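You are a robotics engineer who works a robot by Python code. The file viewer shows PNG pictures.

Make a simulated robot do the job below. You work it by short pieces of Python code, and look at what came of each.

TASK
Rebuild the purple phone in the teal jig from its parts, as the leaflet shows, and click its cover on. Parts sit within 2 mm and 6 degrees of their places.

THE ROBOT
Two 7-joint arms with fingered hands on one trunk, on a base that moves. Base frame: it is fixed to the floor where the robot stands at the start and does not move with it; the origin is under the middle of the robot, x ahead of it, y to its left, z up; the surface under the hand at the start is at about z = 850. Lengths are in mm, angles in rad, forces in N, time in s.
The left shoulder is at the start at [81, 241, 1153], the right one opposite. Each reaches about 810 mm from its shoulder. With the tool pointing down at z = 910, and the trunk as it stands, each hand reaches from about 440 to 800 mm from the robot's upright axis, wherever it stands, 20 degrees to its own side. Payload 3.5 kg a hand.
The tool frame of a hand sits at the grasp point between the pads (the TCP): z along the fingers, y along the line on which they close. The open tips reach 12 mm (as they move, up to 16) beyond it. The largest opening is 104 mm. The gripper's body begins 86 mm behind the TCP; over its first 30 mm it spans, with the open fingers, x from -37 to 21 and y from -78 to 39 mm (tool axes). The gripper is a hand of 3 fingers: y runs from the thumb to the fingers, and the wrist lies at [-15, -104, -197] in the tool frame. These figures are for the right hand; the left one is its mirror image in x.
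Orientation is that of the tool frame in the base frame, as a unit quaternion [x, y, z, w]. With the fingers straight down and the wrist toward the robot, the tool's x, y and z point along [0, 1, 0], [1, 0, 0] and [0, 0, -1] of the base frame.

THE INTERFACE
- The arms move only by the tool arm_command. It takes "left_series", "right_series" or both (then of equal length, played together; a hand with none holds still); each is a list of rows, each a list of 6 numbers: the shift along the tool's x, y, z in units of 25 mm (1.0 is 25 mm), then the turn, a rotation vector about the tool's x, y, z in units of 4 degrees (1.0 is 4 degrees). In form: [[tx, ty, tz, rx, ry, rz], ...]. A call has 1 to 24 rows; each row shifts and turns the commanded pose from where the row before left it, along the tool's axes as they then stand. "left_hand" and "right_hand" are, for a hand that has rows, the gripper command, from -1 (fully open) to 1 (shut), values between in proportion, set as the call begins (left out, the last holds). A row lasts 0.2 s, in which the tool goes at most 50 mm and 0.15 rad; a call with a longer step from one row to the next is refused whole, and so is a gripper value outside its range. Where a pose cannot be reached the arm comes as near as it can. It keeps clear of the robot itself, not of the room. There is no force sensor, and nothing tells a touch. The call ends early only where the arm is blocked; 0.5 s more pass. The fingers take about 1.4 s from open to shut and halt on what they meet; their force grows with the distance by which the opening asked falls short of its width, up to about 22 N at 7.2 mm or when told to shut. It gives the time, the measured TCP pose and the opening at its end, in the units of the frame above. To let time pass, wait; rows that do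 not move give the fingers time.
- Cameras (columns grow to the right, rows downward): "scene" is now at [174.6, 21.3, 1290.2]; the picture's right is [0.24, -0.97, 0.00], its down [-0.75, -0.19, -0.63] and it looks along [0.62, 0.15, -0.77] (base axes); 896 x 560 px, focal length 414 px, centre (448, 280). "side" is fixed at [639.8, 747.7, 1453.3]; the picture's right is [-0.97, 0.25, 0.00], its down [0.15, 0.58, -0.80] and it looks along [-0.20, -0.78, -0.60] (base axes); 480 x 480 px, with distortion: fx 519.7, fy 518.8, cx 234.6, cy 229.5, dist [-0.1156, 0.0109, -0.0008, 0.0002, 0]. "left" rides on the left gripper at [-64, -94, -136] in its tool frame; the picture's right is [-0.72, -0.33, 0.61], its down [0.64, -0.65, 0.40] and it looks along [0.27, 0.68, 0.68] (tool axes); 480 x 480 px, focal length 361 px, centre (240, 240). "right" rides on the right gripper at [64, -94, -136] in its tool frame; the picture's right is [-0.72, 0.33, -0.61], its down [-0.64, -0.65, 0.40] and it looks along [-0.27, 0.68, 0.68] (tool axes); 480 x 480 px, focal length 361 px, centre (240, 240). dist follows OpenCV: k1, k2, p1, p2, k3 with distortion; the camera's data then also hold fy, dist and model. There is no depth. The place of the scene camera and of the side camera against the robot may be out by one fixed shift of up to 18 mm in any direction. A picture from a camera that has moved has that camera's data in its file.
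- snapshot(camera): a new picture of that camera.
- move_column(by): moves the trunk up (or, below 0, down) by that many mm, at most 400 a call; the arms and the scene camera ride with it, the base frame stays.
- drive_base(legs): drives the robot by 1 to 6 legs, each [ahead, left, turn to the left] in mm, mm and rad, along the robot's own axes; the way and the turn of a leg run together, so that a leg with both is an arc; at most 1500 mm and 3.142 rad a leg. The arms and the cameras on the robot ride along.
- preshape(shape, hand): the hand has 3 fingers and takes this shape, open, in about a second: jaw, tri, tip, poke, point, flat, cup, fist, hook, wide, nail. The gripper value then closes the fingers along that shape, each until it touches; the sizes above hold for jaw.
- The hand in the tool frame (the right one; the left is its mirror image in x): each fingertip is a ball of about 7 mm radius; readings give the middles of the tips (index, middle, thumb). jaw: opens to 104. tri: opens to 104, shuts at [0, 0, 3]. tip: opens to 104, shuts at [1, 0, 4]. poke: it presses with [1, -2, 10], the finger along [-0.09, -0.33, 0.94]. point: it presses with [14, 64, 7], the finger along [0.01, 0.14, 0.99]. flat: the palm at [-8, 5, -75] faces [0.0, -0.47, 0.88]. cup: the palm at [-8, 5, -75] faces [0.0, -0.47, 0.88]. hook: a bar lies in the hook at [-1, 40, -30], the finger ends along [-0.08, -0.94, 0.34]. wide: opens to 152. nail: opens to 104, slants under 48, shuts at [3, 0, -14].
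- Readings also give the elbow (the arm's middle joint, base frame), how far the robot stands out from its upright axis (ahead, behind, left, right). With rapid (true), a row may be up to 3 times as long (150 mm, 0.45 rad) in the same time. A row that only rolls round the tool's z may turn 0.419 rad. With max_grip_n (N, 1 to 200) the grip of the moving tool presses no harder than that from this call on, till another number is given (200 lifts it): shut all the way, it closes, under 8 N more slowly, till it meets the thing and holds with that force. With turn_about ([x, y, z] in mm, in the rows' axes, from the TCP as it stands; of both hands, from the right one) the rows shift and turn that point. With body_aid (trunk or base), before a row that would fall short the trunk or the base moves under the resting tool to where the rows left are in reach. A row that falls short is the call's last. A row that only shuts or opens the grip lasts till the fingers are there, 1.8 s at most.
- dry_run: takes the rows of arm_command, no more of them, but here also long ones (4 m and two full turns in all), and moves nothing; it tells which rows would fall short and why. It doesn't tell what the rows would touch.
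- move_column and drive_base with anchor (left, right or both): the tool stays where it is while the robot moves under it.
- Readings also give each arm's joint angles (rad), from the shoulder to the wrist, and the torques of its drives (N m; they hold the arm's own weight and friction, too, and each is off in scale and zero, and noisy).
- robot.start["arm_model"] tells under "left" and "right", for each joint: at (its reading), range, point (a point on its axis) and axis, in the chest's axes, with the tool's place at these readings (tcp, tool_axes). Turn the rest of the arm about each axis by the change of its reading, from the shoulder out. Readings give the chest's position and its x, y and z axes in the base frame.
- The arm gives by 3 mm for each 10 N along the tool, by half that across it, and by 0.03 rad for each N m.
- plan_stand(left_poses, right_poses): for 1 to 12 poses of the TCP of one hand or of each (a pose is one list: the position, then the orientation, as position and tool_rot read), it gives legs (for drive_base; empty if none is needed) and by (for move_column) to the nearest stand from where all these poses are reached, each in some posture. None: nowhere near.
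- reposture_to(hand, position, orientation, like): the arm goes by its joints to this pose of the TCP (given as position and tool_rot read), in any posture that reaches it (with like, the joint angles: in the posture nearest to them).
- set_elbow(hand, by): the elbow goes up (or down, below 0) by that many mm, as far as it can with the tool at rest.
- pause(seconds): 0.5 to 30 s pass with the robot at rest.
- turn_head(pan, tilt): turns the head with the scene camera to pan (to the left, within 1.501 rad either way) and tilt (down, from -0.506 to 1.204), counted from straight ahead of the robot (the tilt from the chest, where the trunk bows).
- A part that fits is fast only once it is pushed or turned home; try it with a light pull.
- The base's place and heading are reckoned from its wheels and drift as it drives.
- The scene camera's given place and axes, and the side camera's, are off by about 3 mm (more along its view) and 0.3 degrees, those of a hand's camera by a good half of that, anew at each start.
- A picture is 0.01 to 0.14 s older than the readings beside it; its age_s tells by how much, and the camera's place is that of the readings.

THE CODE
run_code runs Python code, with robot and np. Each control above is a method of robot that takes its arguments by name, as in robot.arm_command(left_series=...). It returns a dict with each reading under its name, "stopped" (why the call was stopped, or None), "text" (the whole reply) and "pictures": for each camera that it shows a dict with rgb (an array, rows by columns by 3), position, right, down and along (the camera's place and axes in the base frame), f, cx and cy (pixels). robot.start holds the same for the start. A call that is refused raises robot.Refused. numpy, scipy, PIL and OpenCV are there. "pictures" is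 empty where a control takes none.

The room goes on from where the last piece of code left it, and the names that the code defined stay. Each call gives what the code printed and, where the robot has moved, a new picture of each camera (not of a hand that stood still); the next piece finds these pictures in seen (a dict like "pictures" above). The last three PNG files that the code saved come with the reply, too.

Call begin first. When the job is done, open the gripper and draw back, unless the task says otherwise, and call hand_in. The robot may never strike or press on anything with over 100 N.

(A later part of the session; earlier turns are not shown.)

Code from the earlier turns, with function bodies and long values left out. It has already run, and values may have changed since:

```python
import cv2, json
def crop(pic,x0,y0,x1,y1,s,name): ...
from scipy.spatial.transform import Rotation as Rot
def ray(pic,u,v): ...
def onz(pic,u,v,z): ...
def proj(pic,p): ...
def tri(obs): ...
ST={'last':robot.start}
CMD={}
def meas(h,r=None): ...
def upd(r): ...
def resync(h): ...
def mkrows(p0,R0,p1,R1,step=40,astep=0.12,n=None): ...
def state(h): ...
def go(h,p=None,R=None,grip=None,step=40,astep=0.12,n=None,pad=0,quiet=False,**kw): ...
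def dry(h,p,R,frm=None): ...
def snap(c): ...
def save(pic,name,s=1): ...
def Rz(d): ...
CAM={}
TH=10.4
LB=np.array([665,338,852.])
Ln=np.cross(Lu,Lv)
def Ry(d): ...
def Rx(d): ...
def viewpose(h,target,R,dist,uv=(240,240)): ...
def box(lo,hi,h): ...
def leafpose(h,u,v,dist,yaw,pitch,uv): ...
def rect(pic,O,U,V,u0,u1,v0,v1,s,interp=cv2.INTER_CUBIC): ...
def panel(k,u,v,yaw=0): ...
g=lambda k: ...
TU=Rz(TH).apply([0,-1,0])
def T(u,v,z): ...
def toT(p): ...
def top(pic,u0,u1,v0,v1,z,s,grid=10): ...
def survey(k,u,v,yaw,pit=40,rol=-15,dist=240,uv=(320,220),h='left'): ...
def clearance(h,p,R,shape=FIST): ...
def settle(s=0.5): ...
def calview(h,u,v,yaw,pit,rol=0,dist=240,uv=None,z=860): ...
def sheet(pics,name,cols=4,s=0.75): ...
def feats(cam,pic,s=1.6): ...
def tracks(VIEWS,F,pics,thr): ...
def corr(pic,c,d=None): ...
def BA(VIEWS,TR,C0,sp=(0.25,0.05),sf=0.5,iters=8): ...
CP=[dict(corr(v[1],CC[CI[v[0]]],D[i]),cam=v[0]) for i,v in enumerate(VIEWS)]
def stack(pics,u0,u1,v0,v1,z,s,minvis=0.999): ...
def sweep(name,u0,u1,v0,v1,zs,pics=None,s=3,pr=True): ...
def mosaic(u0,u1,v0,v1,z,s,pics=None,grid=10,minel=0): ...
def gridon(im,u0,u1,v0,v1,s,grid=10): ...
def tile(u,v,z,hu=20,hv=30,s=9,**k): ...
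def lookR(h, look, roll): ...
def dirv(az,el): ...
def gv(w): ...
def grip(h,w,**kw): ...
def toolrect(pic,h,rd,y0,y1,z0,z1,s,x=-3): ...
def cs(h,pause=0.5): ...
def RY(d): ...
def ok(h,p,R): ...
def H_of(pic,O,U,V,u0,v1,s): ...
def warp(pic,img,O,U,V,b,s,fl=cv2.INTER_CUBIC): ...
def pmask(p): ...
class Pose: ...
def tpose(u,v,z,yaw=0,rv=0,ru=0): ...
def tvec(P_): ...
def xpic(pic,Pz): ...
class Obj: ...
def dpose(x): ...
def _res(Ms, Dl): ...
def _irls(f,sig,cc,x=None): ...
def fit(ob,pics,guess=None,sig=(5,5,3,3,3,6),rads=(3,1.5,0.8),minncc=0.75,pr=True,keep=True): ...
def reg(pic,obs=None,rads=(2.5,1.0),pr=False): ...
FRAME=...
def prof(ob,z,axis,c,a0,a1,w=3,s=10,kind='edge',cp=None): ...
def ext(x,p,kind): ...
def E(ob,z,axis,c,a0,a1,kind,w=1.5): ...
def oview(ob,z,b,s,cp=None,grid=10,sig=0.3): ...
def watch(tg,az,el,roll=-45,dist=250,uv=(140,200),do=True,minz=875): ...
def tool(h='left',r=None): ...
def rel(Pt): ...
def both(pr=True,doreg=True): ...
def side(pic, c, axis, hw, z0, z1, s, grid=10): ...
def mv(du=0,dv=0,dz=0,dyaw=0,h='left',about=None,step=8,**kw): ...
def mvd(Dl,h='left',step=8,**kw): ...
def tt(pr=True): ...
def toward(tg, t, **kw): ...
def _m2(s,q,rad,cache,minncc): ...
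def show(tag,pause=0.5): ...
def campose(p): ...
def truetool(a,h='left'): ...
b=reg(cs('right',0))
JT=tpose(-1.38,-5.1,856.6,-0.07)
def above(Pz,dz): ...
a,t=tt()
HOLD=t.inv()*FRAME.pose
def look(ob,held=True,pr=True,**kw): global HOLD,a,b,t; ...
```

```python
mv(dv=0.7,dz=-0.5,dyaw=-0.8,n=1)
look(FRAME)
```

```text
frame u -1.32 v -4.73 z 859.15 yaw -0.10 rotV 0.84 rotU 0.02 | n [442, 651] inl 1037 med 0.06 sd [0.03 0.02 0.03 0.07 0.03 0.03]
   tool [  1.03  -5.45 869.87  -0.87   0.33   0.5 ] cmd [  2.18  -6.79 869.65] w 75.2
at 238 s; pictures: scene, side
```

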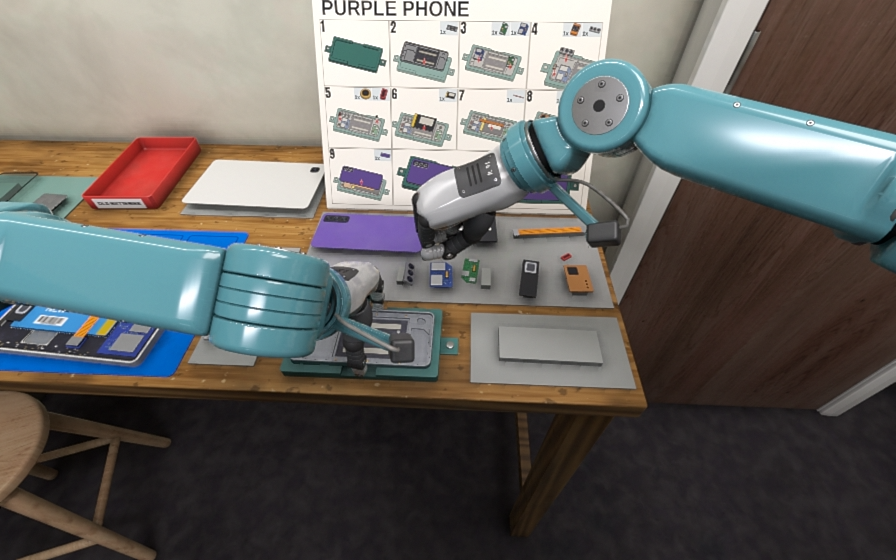

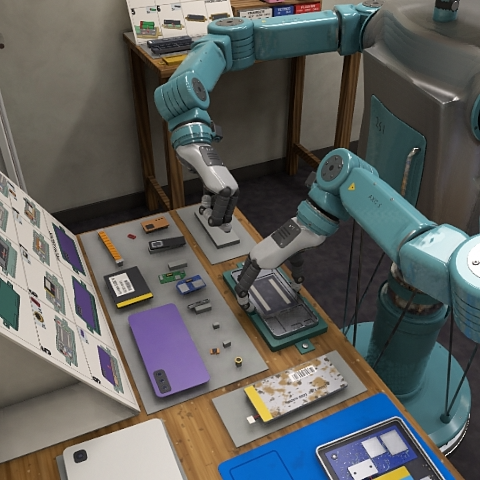

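```python
mv(dv=-0.2,dz=-1.5,n=1)
look(FRAME)
grip('left',86);
look(FRAME)
```

```text
frame u -1.23 v -4.74 z 858.56 yaw -0.07 rotV 0.72 rotU 0.04 | n [444, 653] inl 1035 med 0.07 sd [0.03 0.02 0.03 0.07 0.03 0.03]
   tool [  1.1   -5.53 869.27  -0.87   0.33   0.47] cmd [  2.18  -6.99 868.15] w 75.1
frame u -1.25 v -5.29 z 855.87 yaw 0.03 rotV -0.13 rotU 0.05 | n [444, 660] inl 1043 med 0.06 sd [0.03 0.02 0.03 0.07 0.03 0.03]
   tool [  1.12  -5.46 868.84  -0.84   0.32   0.47] cmd [  2.18  -6.99 868.15] w 87.7
at 241 s; pictures: scene, left, side
```

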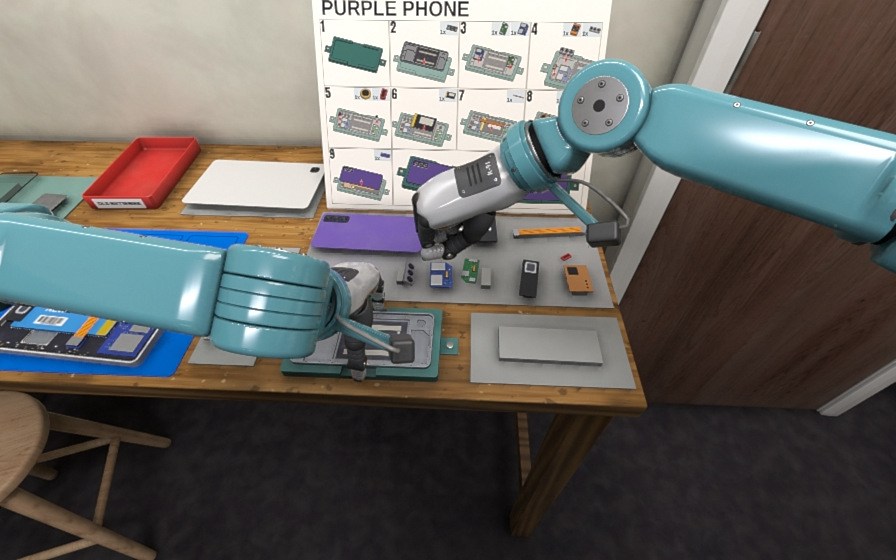

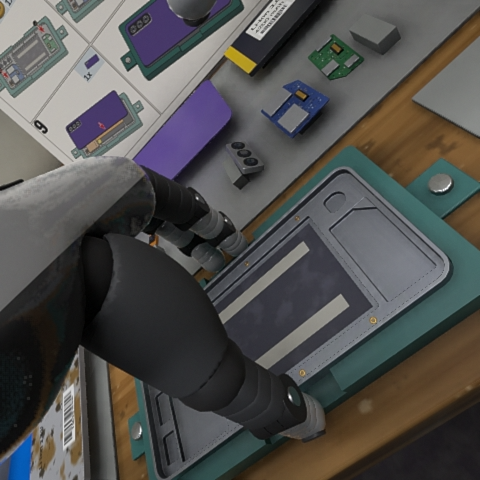

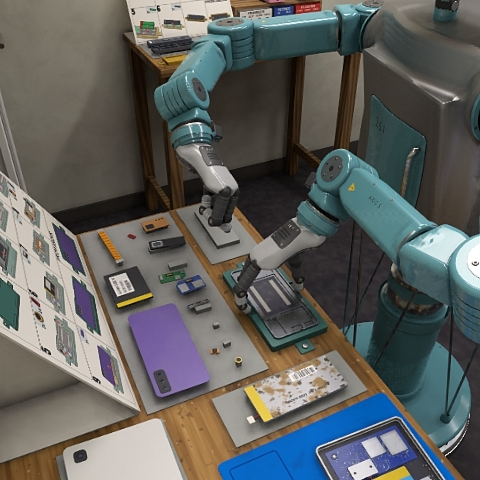

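```python
mv(dz=40)
go('right',CMD['right'][0]+90*TU+np.array([0,0,15]),quiet=True)
go('left',T(0,20,960),RY(-25),quiet=True)
upd(robot.preshape(shape='nail',hand='left'))
grip('left',30,max_grip_n=5)
for uv,dist,roll in(((60,230),170,-30),((60,200),150,-20),((80,260),160,-30)):
    watch(T(0,20,968),65+np.degrees(np.arctan((uv[0]-240)/361))*0.87,2,roll,dist=dist,uv=uv,do=False)
```

```text
watch 41.94366856657847 2 -30 [ 45.12  86.67 968.55] clear 181 934 ok
watch 41.94366856657847 2 -20 [ 28.9   95.71 941.23] clear 154 902 ok
watch 44.203904646731104 2 -30 [ 26.86  81.84 973.45] clear 188 939 ok
at 248 s; pictures: scene, right, left, side
```

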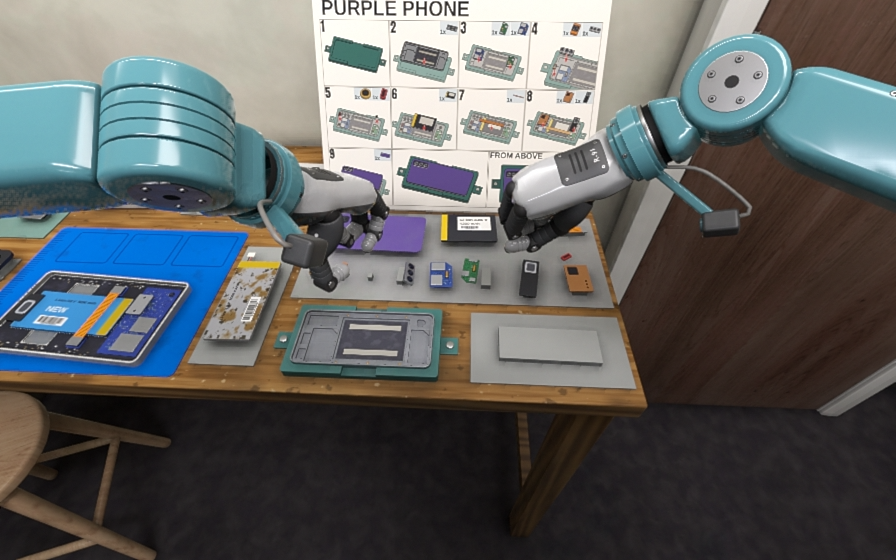

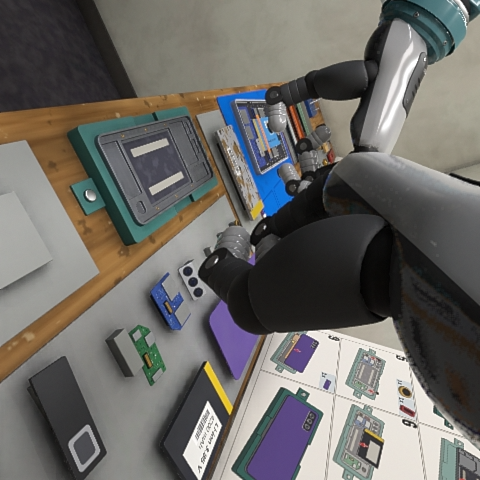

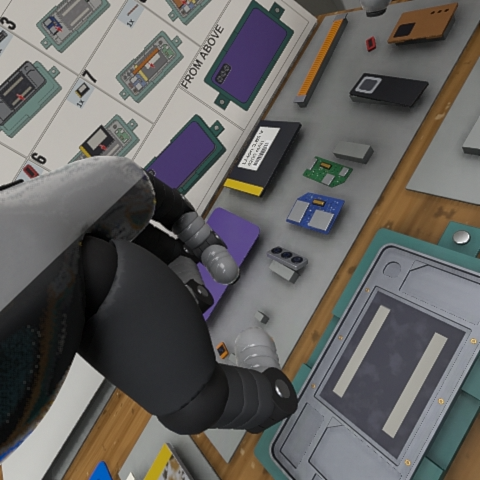

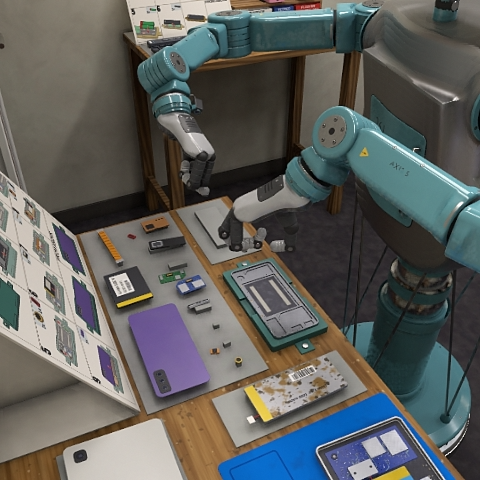

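```python
def spheres(h,Pz,shape,w=30):
    S_=[(0,-10,-80,38),(-5,-50,-120,40),(-10,-80,-160,42),(-15,-104,-197,55),(64,-94,-136,26)]
    if shape=='fist': S_+=[(0,20,-30,22),(18,14,-22,14),(0,28,-60,22),(18,-15,-28,16),(10,-35,-55,20)]
    elif shape=='poke': S_+=[(0,20,-35,22),(1,-2,3,9),(3,5,-15,10),(0,28,-60,22),(18,-15,-35,16),(10,-35,-55,20)]
    else:
        g=w/2
        S_+=[(3,g+8,-14 if w<50 else 3,9),(3,-g-8,-14 if w<50 else 3,10),(3,min(g+26,58),-17,9),(3,-min(g+28,60),-19,10),(3,min(g+38,64),-38,10),(0,48,-62,18),(0,-48,-45,14),(-10,20,-35,18),(0,-40,-70,22),(0,25,-80,25)]
    S_=np.array(S_,float)
    if h=='left':S_[:,0]*=-1
    return Pz(S_[:,:3]),S_[:,3]
def handgap(Pr,Pl=None):
    L_=ST['last'];A,ra=spheres('right',Pr,L_['right_shape'],L_['right_grip_width']);B,rb=spheres('left',Pl or Pose(*CMD['left']),L_['left_shape'],L_['left_grip_width'])
    return (np.linalg.norm(A[:,None]-B[None],axis=2)-ra[:,None]-rb[None]).min()
def envgap(h,Pz,shape=None):
    L_=ST['last'];A,ra=spheres(h,Pz,shape or L_[h+'_shape'],L_[h+'_grip_width'])
    return ((A-LB)@Ln-ra).min(),(A[:,2]-ra).min()
def wpose(tg,az,el,roll,dist,uv):
    d=np.array([(uv[0]-240)/361,(uv[1]-240)/361,1]);d/=np.linalg.norm(d)
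    ax=np.cross(d,[0,0,1]);Q=Rot.from_rotvec(ax/max(np.linalg.norm(ax),1e-9)*np.arccos(d[2]))
    Mc=Rot.from_matrix(CAM['right'][1])
    R=lookR('right',dirv(TH+az,el),roll)*Mc*Q*Mc.inv()
    return Pose(viewpose('right',tg,R,dist,uv),R)
def pathok(Pz,Pl=None,frm=None):
    p0,Ra=frm or CMD['right'];dr=(Ra.inv()*Pz.R).as_rotvec();o=[]
    for s in np.linspace(0,1,9)[1:]:
        q=Pose(p0+(Pz.p-p0)*s,Ra*Rot.from_rotvec(dr*s));o.append([*envgap('right',q),handgap(q,Pl)])
    return np.min(o,0)
def watch(tg,az,el,roll=-60,dist=220,uv=(110,200),do=True,minz=875,gap=15):
    Pz=wpose(tg,az,el,roll,dist,uv);c=pathok(Pz);o=ok('right',Pz.p,Pz.R)
    if not do or o!='ok' or c[0]<15 or c[1]<minz or c[2]<gap: print('watch',az,el,roll,toT(Pz.p),'leaf,z,gap',c.round(),o[:90]);return False
    go('right',Pz.p,Pz.R,quiet=True);return True
def toolview(pic,Pt,y0,y1,z0,z1,s,x=-3,grid=5):
    M=Pt.R.as_matrix();return gridon(rect(pic,Pt.p+M[:,0]*x,M[:,1],-M[:,2],y0,y1,-z1,-z0,s),y0,y1,-z1,-z0,s,grid)
grip('left',20)
tg=T(0,20,967)
watch(tg,65,0,-25,175,(50,260))
watch(tg,65,0,-25,140,(50,260))
a,b=both();t=truetool(a)
save(toolview(b,t,-45,45,-30,5,16),'a.png')
print(ST['last']['left_fingertips'],ST['last']['left_grip_width'],(t.inv()*campose(b)).p)
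```

```text
watch 65 0 -25 [ 49.2   82.32 975.16] leaf,z,gap [202. 909.   9.] ok
watch 65 0 -25 [ 17.48  97.11 975.16] leaf,z,gap [190. 909.  -6.] ok
reg left [ 0.01 -0.14 -0.43 -0.1   0.04  0.01] n [487, 181] inl 628 med 0.06 sd [0.1  0.09 0.08]
reg right [ 0.16 -0.18  1.79 -0.02  0.   -0.01] n [853, 109] inl 784 med 0.11 sd [0.07 0.07 0.06]
[[-3.1, 17.2, -13.4], [9.6, -4.1, -47.2], [-2.4, -18.5, -16.1]] 20.5 [-296.67  106.49  -96.  ]
at 250 s; pictures: scene, left, side, a.png
```

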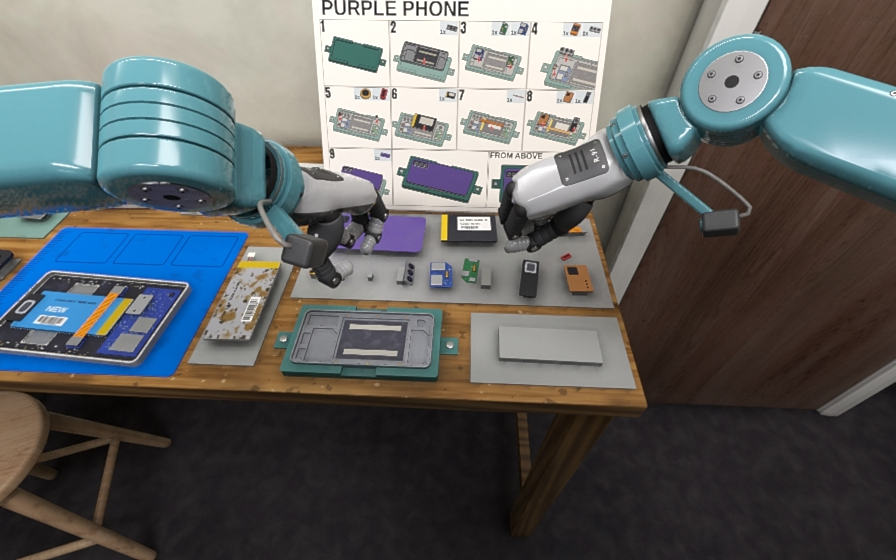

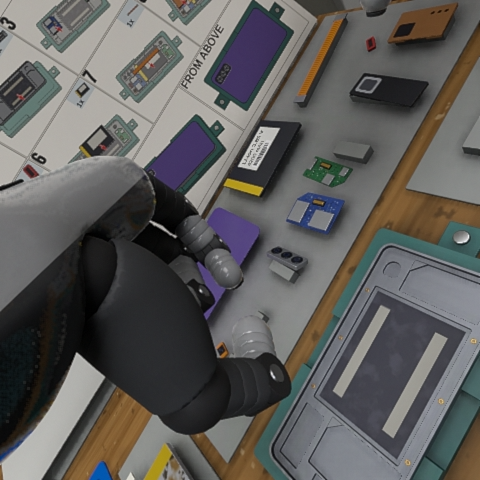

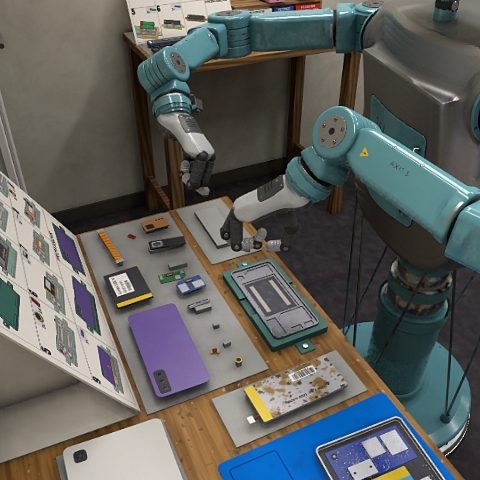

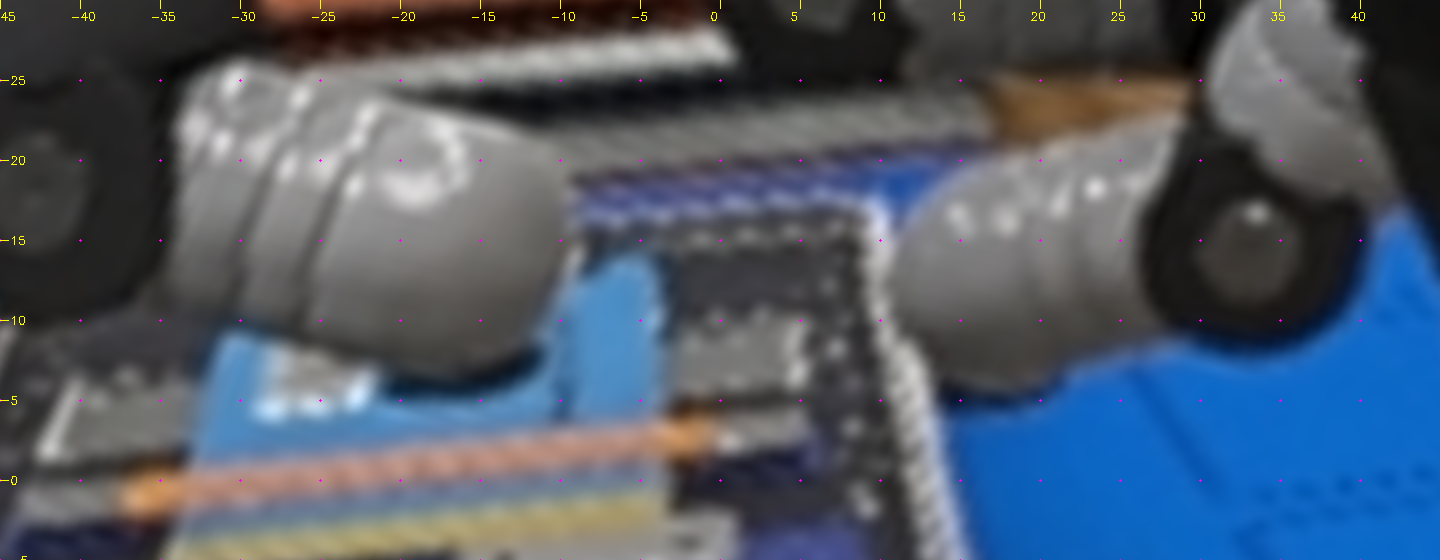

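```python
import itertools
def findwatch(tg,azs,els,dists,rolls=range(-120,61,15),uvs=((50,240),(70,140),(140,70),(240,60),(70,340),(120,200)),Pl=None,minz=875,gap=14,maxtry=25,pr=True):
    c=[]
    for az,el,dist,roll,uv in itertools.product(azs,els,dists,rolls,uvs):
        Pz=wpose(tg,az,el,roll,dist,uv);l,z=envgap('right',Pz)
        if l<20 or z<minz:continue
        g=min(handgap(Pz,P_) for P_ in (Pl if isinstance(Pl,list) else [Pl]))
        if g<gap:continue
        wr=Pz([-15,-104,-197.]);rr=np.linalg.norm(wr-[81,-241,1153])
        if rr>590 or wr[0]<230 and wr[1]>-260:continue
        fa=(wr-[300,-380,1080]);fa/=np.linalg.norm(fa);bend=np.degrees(np.arccos(fa@Pz.R.apply([0,0.68,0.73])))
        c.append((azs.index(az)*12+els.index(el)*8+dist*0.5+max(0,bend-50)*0.7+max(0,rr-560)*0.4-min(g,30)*0.3,(az,el,roll,dist,uv),Pz,g))
    c.sort(key=lambda x:x[0])
    for s,k,Pz,g in c[:maxtry]:
        if ok('right',Pz.p,Pz.R)=='ok':
            if pr:print('view',k,toT(Pz.p),'gap %.0f'%g)
            return Pz
    print('no view',len(c))
def goright(Pz,minz=872,gap=10):
    c=pathok(Pz)
    if c[0]>12 and c[1]>minz and c[2]>gap: go('right',Pz.p,Pz.R,quiet=True);return True
    for off in([0,-60,20],[0,-110,40],[-30,-150,60],[0,0,60]):
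        m1=Pose(CMD['right'][0]+off,CMD['right'][1]);m2=Pose(Pz.p+off,Pz.R)
        c=np.min([pathok(m1),pathok(m2,frm=(m1.p,m1.R)),pathok(Pz,frm=(m2.p,m2.R))],0)
        if c[0]>12 and c[1]>minz and c[2]>gap and ok('right',m1.p,m1.R)=='ok' and ok('right',m2.p,m2.R)=='ok':
            for q in(m1,m2,Pz):
                r=go('right',q.p,q.R,quiet=True)
                if r.get('stopped'):return False
            return True
    print('no path',c);return False
mv(dz=40,step=20);tg=T(0,20,1007)
Pz=findwatch(tg,[65],[0],[120,140,160,180])
if Pz and goright(Pz):
    a,b=both();t=truetool(a)
    save(toolview(b,t,-45,45,-30,5,16),'a.png')
    print(ST['last']['left_fingertips'],ST['last']['left_grip_width'],(t.inv()*campose(b)).p)
```

```text
view (65, 0, 15, 120, (70, 140)) [ -5.82  67.63 918.64] gap 33
reg left [-0.09 -0.31 -0.62 -0.03 -0.02 -0.03] n [488, 199] inl 620 med 0.08 sd [0.1  0.12 0.07]
reg right [-1.7   0.64  3.09 -0.07  0.05 -0.02] n [577, 0] inl 520 med 0.08 sd [0.13 0.14 0.22]
[[-3.1, 17.2, -13.4], [9.6, -4.1, -47.2], [-2.4, -18.5, -16.1]] 20.5 [-126.29   -4.71   -6.98]
at 255 s; pictures: scene, right, left, side, a.png
```

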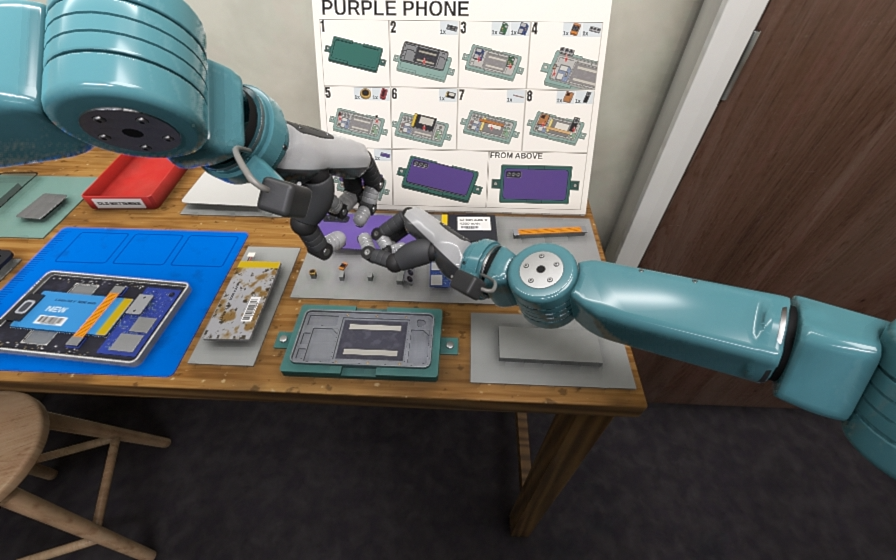

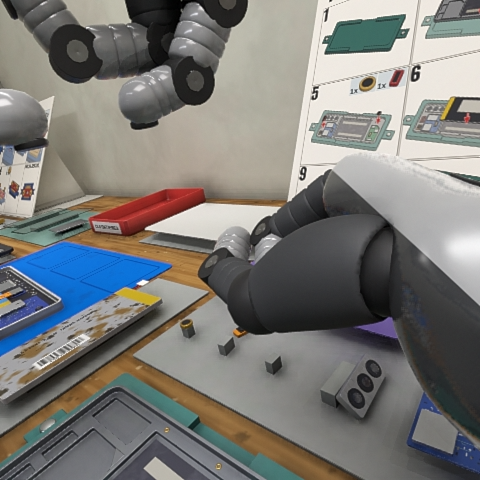

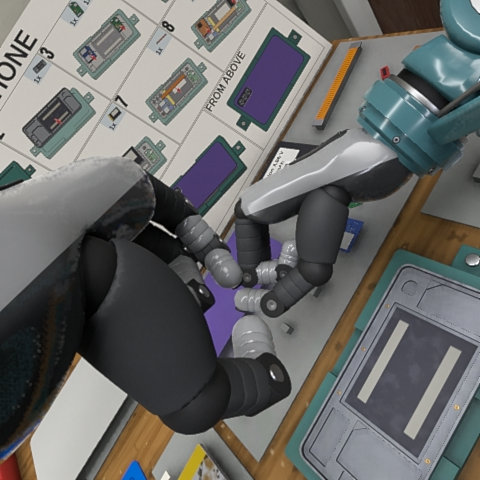

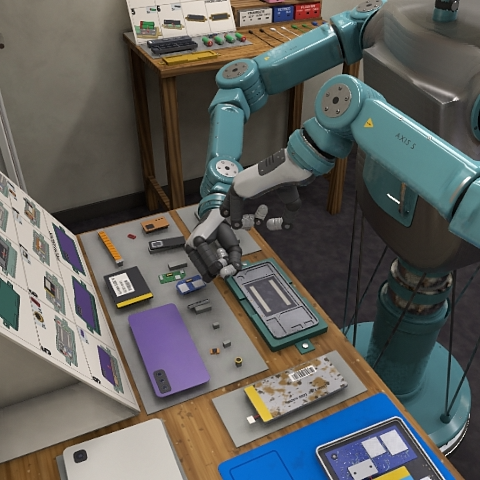

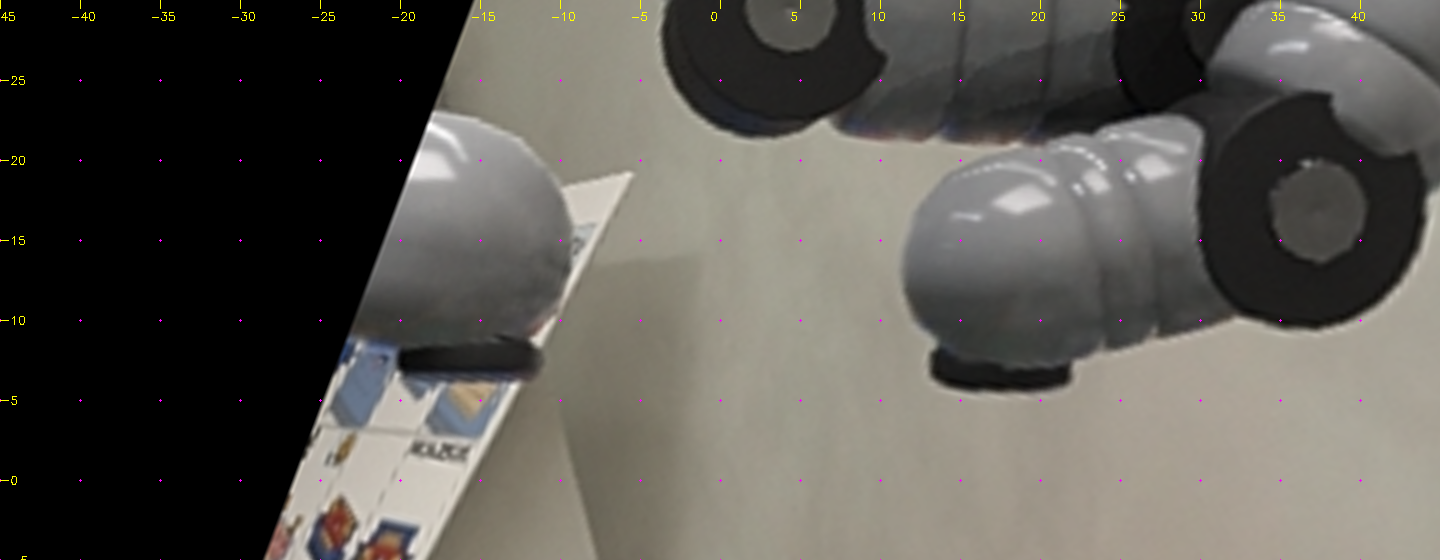

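```python
grip('left',10)
P0=Pose(*CMD['left'])
Q=P0*Pose([0,8,-6])*Pose([0,0,0],Ry(-50))*Pose([0,0,6])
print(ok('left',Q.p,Q.R),handgap(Pose(*CMD['right']),Q),envgap('left',Q))
if ok('left',Q.p,Q.R)=='ok' and handgap(Pose(*CMD['right']),Q)>15:
    go('left',Q.p,Q.R)
    a=cs('left');b=reg(cs('right',0));t=truetool(a)
    M=t.R.as_matrix()
    save(gridon(rect(b,t([0,0,-6.]),M[:,1],M[:,0],-30,30,-18,12,20),-30,30,-18,12,20,5),'a.png')
    print(ST['last']['left_fingertips'],ST['last']['left_grip_width'],(t.inv()*campose(b)).p)
    go('left',P0.p,P0.R)
```

```text
ok 35.26564256549469 (np.float64(217.29631619952073), np.float64(998.9803962497199))
left pos [ 465.4  182.1 1002.4] cmd [ 464.25  182.15 1002.14] rot err deg [-0.01 -0.18 -0.19] w 10.2 t 258.2
[[-3.3, 11.7, -13.2], [9.1, -3.8, -48.3], [-2.8, -12.6, -15.1]] 10.2 [-81.87 -13.09  89.4 ]
left pos [459.1 188.7 999.2] cmd [ 457.67  188.61 1000.  ] rot err deg [-0.02 -0.16  0.06] w 10.2 t 260.7
at 261 s; pictures: scene, left, side, a.png
```

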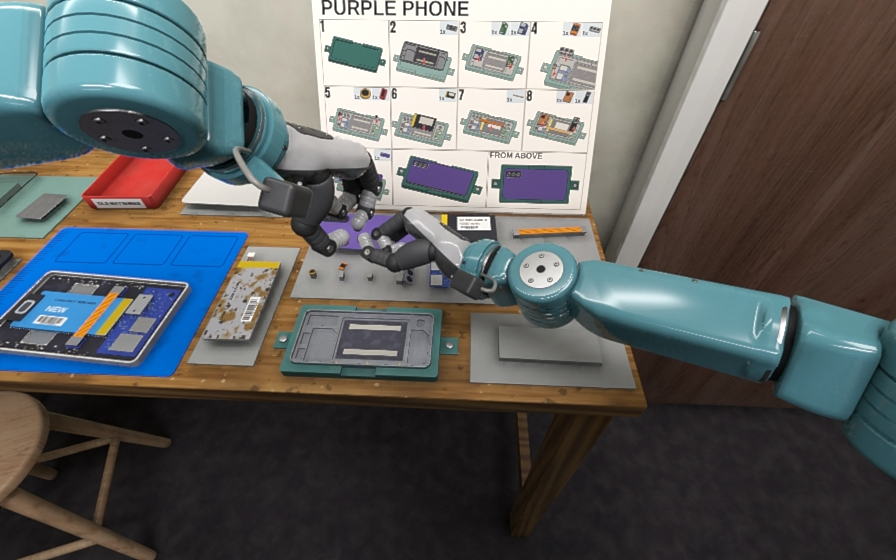

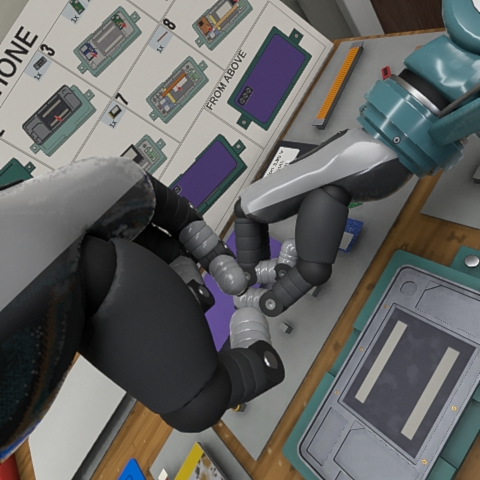

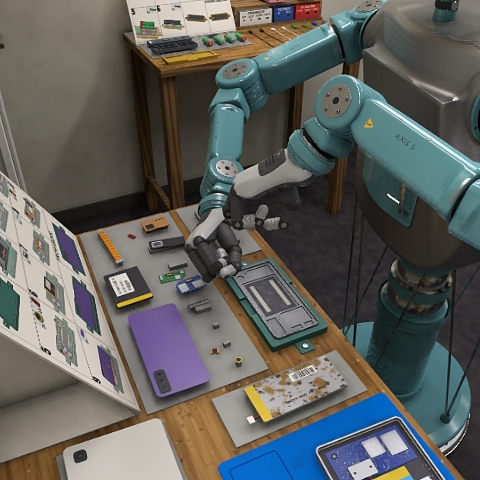

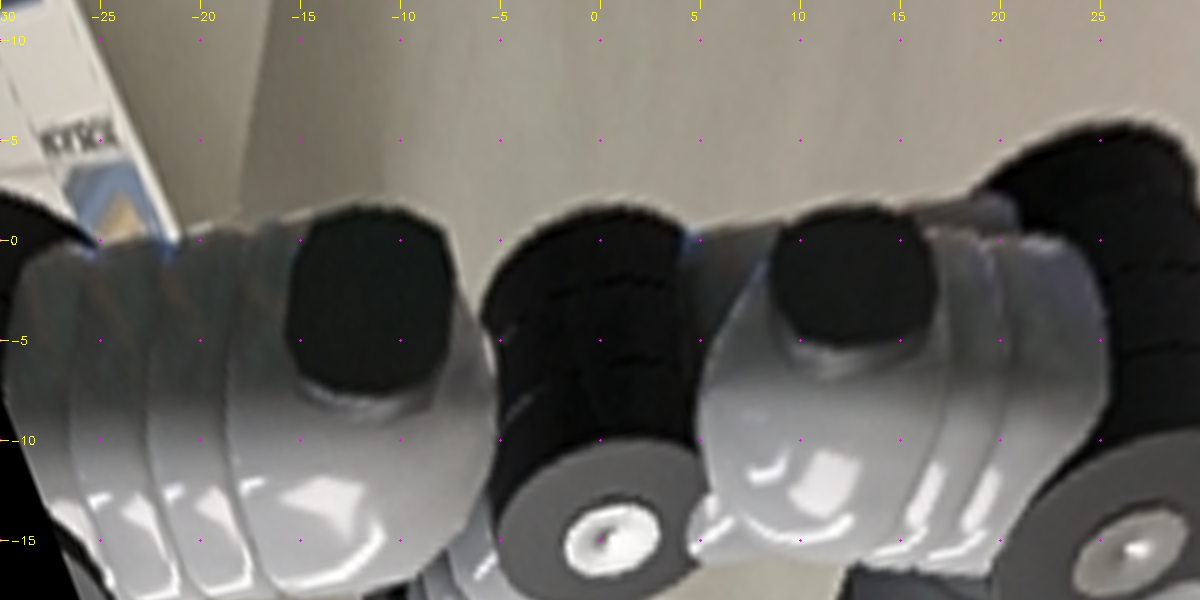

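```python
NP=np.array([-2.6,0.8,-6.0])
bnear=b
def score(Pz,bx,ps,s=4):
    A=[];M=Pz.R.as_matrix()
    for p in ps:
        g=warp(p,p['rgb'],Pz.p,M[:,0],M[:,1],bx,s,cv2.INTER_LINEAR).astype(np.float32).mean(2)
        g=cv2.GaussianBlur(g,(0,0),1)-cv2.GaussianBlur(g,(0,0),2.5*s);g=g.ravel();A.append(g/(np.linalg.norm(g)+1e-6))
    A=np.array(A);n=len(A);return ((A.sum(0)**2).sum()-n)/(n*n-n)
from scipy.optimize import minimize
ps=stack(CP,32,50,86,128,859,1);nrm=tpose(0,0,0,0,45).R.apply([0,0,1])
ps=[p for p in ps if nrm@(p['position']-T(42,107,859))/np.linalg.norm(p['position']-T(42,107,859))>0.55];print(len(ps))
o=minimize(lambda x:-score(tpose(42,107,x[0],x[2],x[1]),(-6,6,-17,17),ps),[859,45,1],method='Nelder-Mead',options=dict(initial_simplex=[[859,45,1],[860,45,1],[859,50,1],[859,45,3]]));print(o.x,o.fun)
C3=Obj('cam3',tpose(42,107,o.x[0],o.x[2],o.x[1]),[(0,[(-6,6,-16,16)])],ps)
i1=oview(C3,0,(-14,14,-22,22),18,grid=5);i2=oview(C3,-1,(-14,14,-22,22),18,grid=5)
near=[p for p in CP if p['cam']!='scene' and p in []] if False else None
best=sorted(stack(CP,25,50,85,95,858,1),key=lambda p:(toT(p['position'])[1]-89)/np.linalg.norm(p['position']-T(40,89,858)))[:3]
save(np.hstack([i1,i2]),'a.png')
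save(np.hstack([side(p,(38,89),'u',16,846,872,14,5) for p in best]),'b.png')
print([toT(p['position']) for p in best])
```

```text
10
[859.78  35.97   1.21] -0.9672129154205322
[array([  15.34,  -57.76, 1110.64]), array([  62.37,  -30.27, 1119.48]), array([  33.52,  -19.77, 1115.01])]
at 261 s; pictures: a.png, b.png
```

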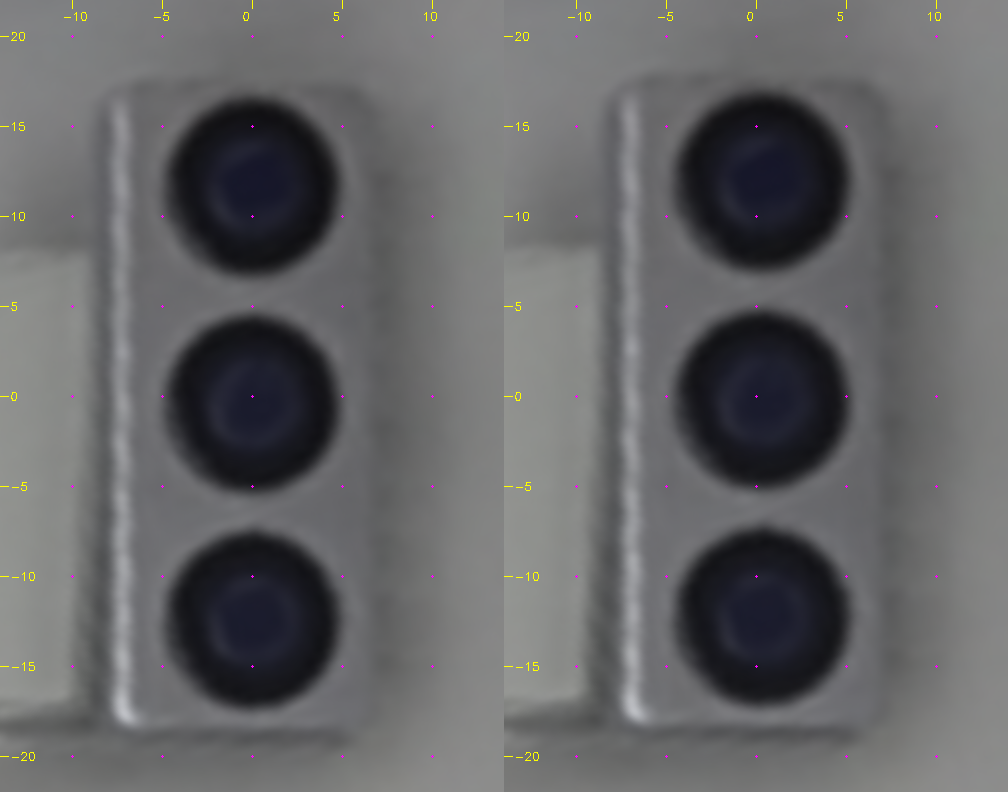

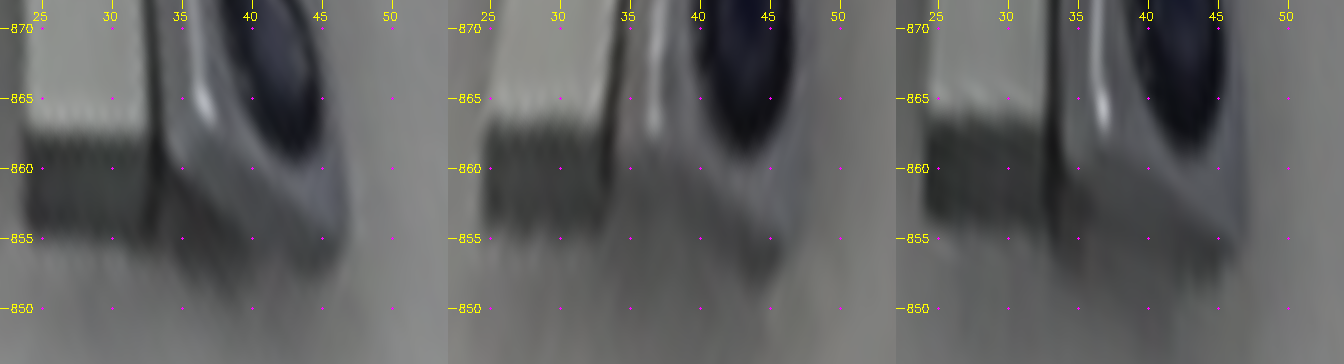

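```python
def cedge(ob,z,axis,c,a0,a1,w=1.3,s=10):
    b=(c-w-.5,c+w+.5,a0,a1) if axis=='u' else (a0,a1,c-w-.5,c+w+.5)
    sc=ob.sc;ob.sc=s;im,_=ob.ref(z,b,None,0.35);ob.sc=sc
    yc=cv2.cvtColor(im/255,cv2.COLOR_RGB2YCrCb)*np.array(ob.__dict__.get('cw',[1,3,3]))
    p=yc.mean(0) if axis=='u' else yc.mean(1)[::-1]
    x=c-w-.5+np.arange(len(p))/s+(0 if axis=='u' else 1/s)
    return ext(x,np.linalg.norm(np.gradient(p,axis=0),axis=1),'max')
def rebase(ob,Dl):
    ob.pose=ob.pose*Dl;ob.refs=[xpic(p,Dl.inv()) for p in ob.refs];ob._c=[]
def canon(ob,z,hu,hv,fu=(-.6,.6),fv=(-.6,.6),its=2):
    for it in range(its):
        ru=[fu[0]*hu,(fu[0]+fu[1])/2*hu,fu[1]*hu];rv=[fv[0]*hv,(fv[0]+fv[1])/2*hv,fv[1]*hv]
        Lf=[cedge(ob,z,'u',-hu,rv[i],rv[i+1]) for i in(0,1)];Rt=[cedge(ob,z,'u',hu,rv[i],rv[i+1]) for i in(0,1)]
        Bt=[cedge(ob,z,'v',-hv,ru[i],ru[i+1]) for i in(0,1)];Tp=[cedge(ob,z,'v',hv,ru[i],ru[i+1]) for i in(0,1)]
        dv_=(rv[2]-rv[0])/2;du_=(ru[2]-ru[0])/2
        yaw=(-(Lf[1]-Lf[0]+Rt[1]-Rt[0])/2*dv_+(Bt[1]-Bt[0]+Tp[1]-Tp[0])/2*du_)/(dv_**2+du_**2)
        cu=(np.mean(Lf)+np.mean(Rt))/2+yaw*rv[1];cv_=(np.mean(Bt)+np.mean(Tp))/2-yaw*ru[1]
        hu=(np.mean(Rt)-np.mean(Lf))/2;hv=(np.mean(Tp)-np.mean(Bt))/2
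        rebase(ob,Pose([cu,cv_,0],Rz(np.degrees(yaw))))
    ob.size=(2*hu,2*hv,z);print(ob.name,ob.pose,'size',np.round(ob.size,2))
def refs_for(u,v,z,r=12): return stack(CP,u-r,u+r,v-r,v+r,z,1,0.9)
BLUE=Obj('blue',tpose(85,103.1,860.1,2.7),[(1.4,[(-13,13,-20,20)])],refs_for(85,103,862),half=2,stride=1.5);canon(BLUE,1.4,15.4,22.8,fu=(-.7,.3),fv=(-.8,.5))
GREEN=Obj('green',tpose(126,120.6,851.1,174),[(1.4,[(-9,9,-20,20)])],refs_for(126,120,852),half=2,stride=1.5);canon(GREEN,1.4,10.9,22.9,fu=(-.7,.2),fv=(-.8,.5))
FCAM=Obj('fcam',tpose(-57,120.2,851.1,-17),[(3.6,[(-3,3,-5,5)])],refs_for(-57,120,854,7),half=2,stride=1,sc=6);canon(FCAM,3.6,3.9,6.3)
RED=Obj('red',tpose(265.6,152.7,851.1,-52),[(2.6,[(-2,2,-6,6)])],refs_for(265,152,854,8),half=2,stride=1,sc=6);canon(RED,2.6,3.8,7.8)
COIN=Obj('coin',tpose(-93.7,99.3,860.1,0),[(3.4,[(-3,3,-3,3)])],refs_for(-94,99,863,6),half=2,stride=1,sc=6);canon(COIN,3.4,4.9,4.9,fu=(-.2,.2),fv=(-.2,.2),its=1)
SHIELD=Obj('shield',tpose(272.8,103,860.1,1.8),[(3.6,[(-14,14,-22,22)])],refs_for(272,103,863),half=2.5,stride=2);canon(SHIELD,3.6,16,24)
SPK=Obj('spk',tpose(206.5,100.8,860.1,-8.8),[(3.6,[(-10,10,-31,31)])],refs_for(206,100,863),half=2.5,stride=2);canon(SPK,3.6,11.5,33)
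FLEX=Obj('flex',tpose(245.8,199.6,860.1,6),[(2.2,[(-55,55,-6,6)])],refs_for(245,200,862),half=2.5,stride=2);canon(FLEX,2.2,56,5.7,fu=(-.7,.7))
BATT=Obj('batt',tpose(120.5,200.5,860.1,1),[(4.8,[(-40,40,-28,28)])],refs_for(120,200,864),half=2.5,stride=3)
COVER=Obj('cover',tpose(-29,184.5,860.1,-1.2),[(3.7,[(-80,80,-37,37)])],refs_for(-29,184,864,30),half=3,stride=4)
save(np.hstack([oview(o_,o_.size[2],(-18,18,-36,36),8,grid=5) for o_ in(BLUE,GREEN,FCAM,RED,SPK)]),'a.png')
save(np.vstack([oview(BATT,4.8,(-90,90,-45,45),7),oview(COVER,3.7,(-90,90,-45,45),7)]),'b.png')
```

```text
blue u 85.28 v 103.51 z 860.10 yaw 6.01 rotV 0.00 rotU 0.00 size [30.22 41.86  1.4 ]
green u 125.67 v 120.03 z 851.10 yaw 174.40 rotV 0.00 rotU 0.00 size [21.96 45.42  1.4 ]
fcam u -57.16 v 120.51 z 851.10 yaw -20.13 rotV 0.00 rotU 0.00 size [ 6.93 12.82  3.6 ]
red u 265.66 v 152.64 z 851.10 yaw -54.79 rotV 0.00 rotU 0.00 size [ 8.77 16.63  2.6 ]
coin u -93.76 v 99.41 z 860.10 yaw 2.06 rotV 0.00 rotU 0.00 size [6.84 6.86 3.4 ]
shield u 272.88 v 103.00 z 860.10 yaw 2.04 rotV 0.00 rotU 0.00 size [31.68 47.82  3.6 ]
spk u 206.41 v 100.78 z 860.10 yaw -9.47 rotV 0.00 rotU 0.00 size [23.3  66.31  3.6 ]
flex u 245.96 v 199.54 z 860.10 yaw 5.94 rotV 0.00 rotU 0.00 size [112.6   11.19   2.2 ]
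at 261 s; pictures: a.png, b.png
```

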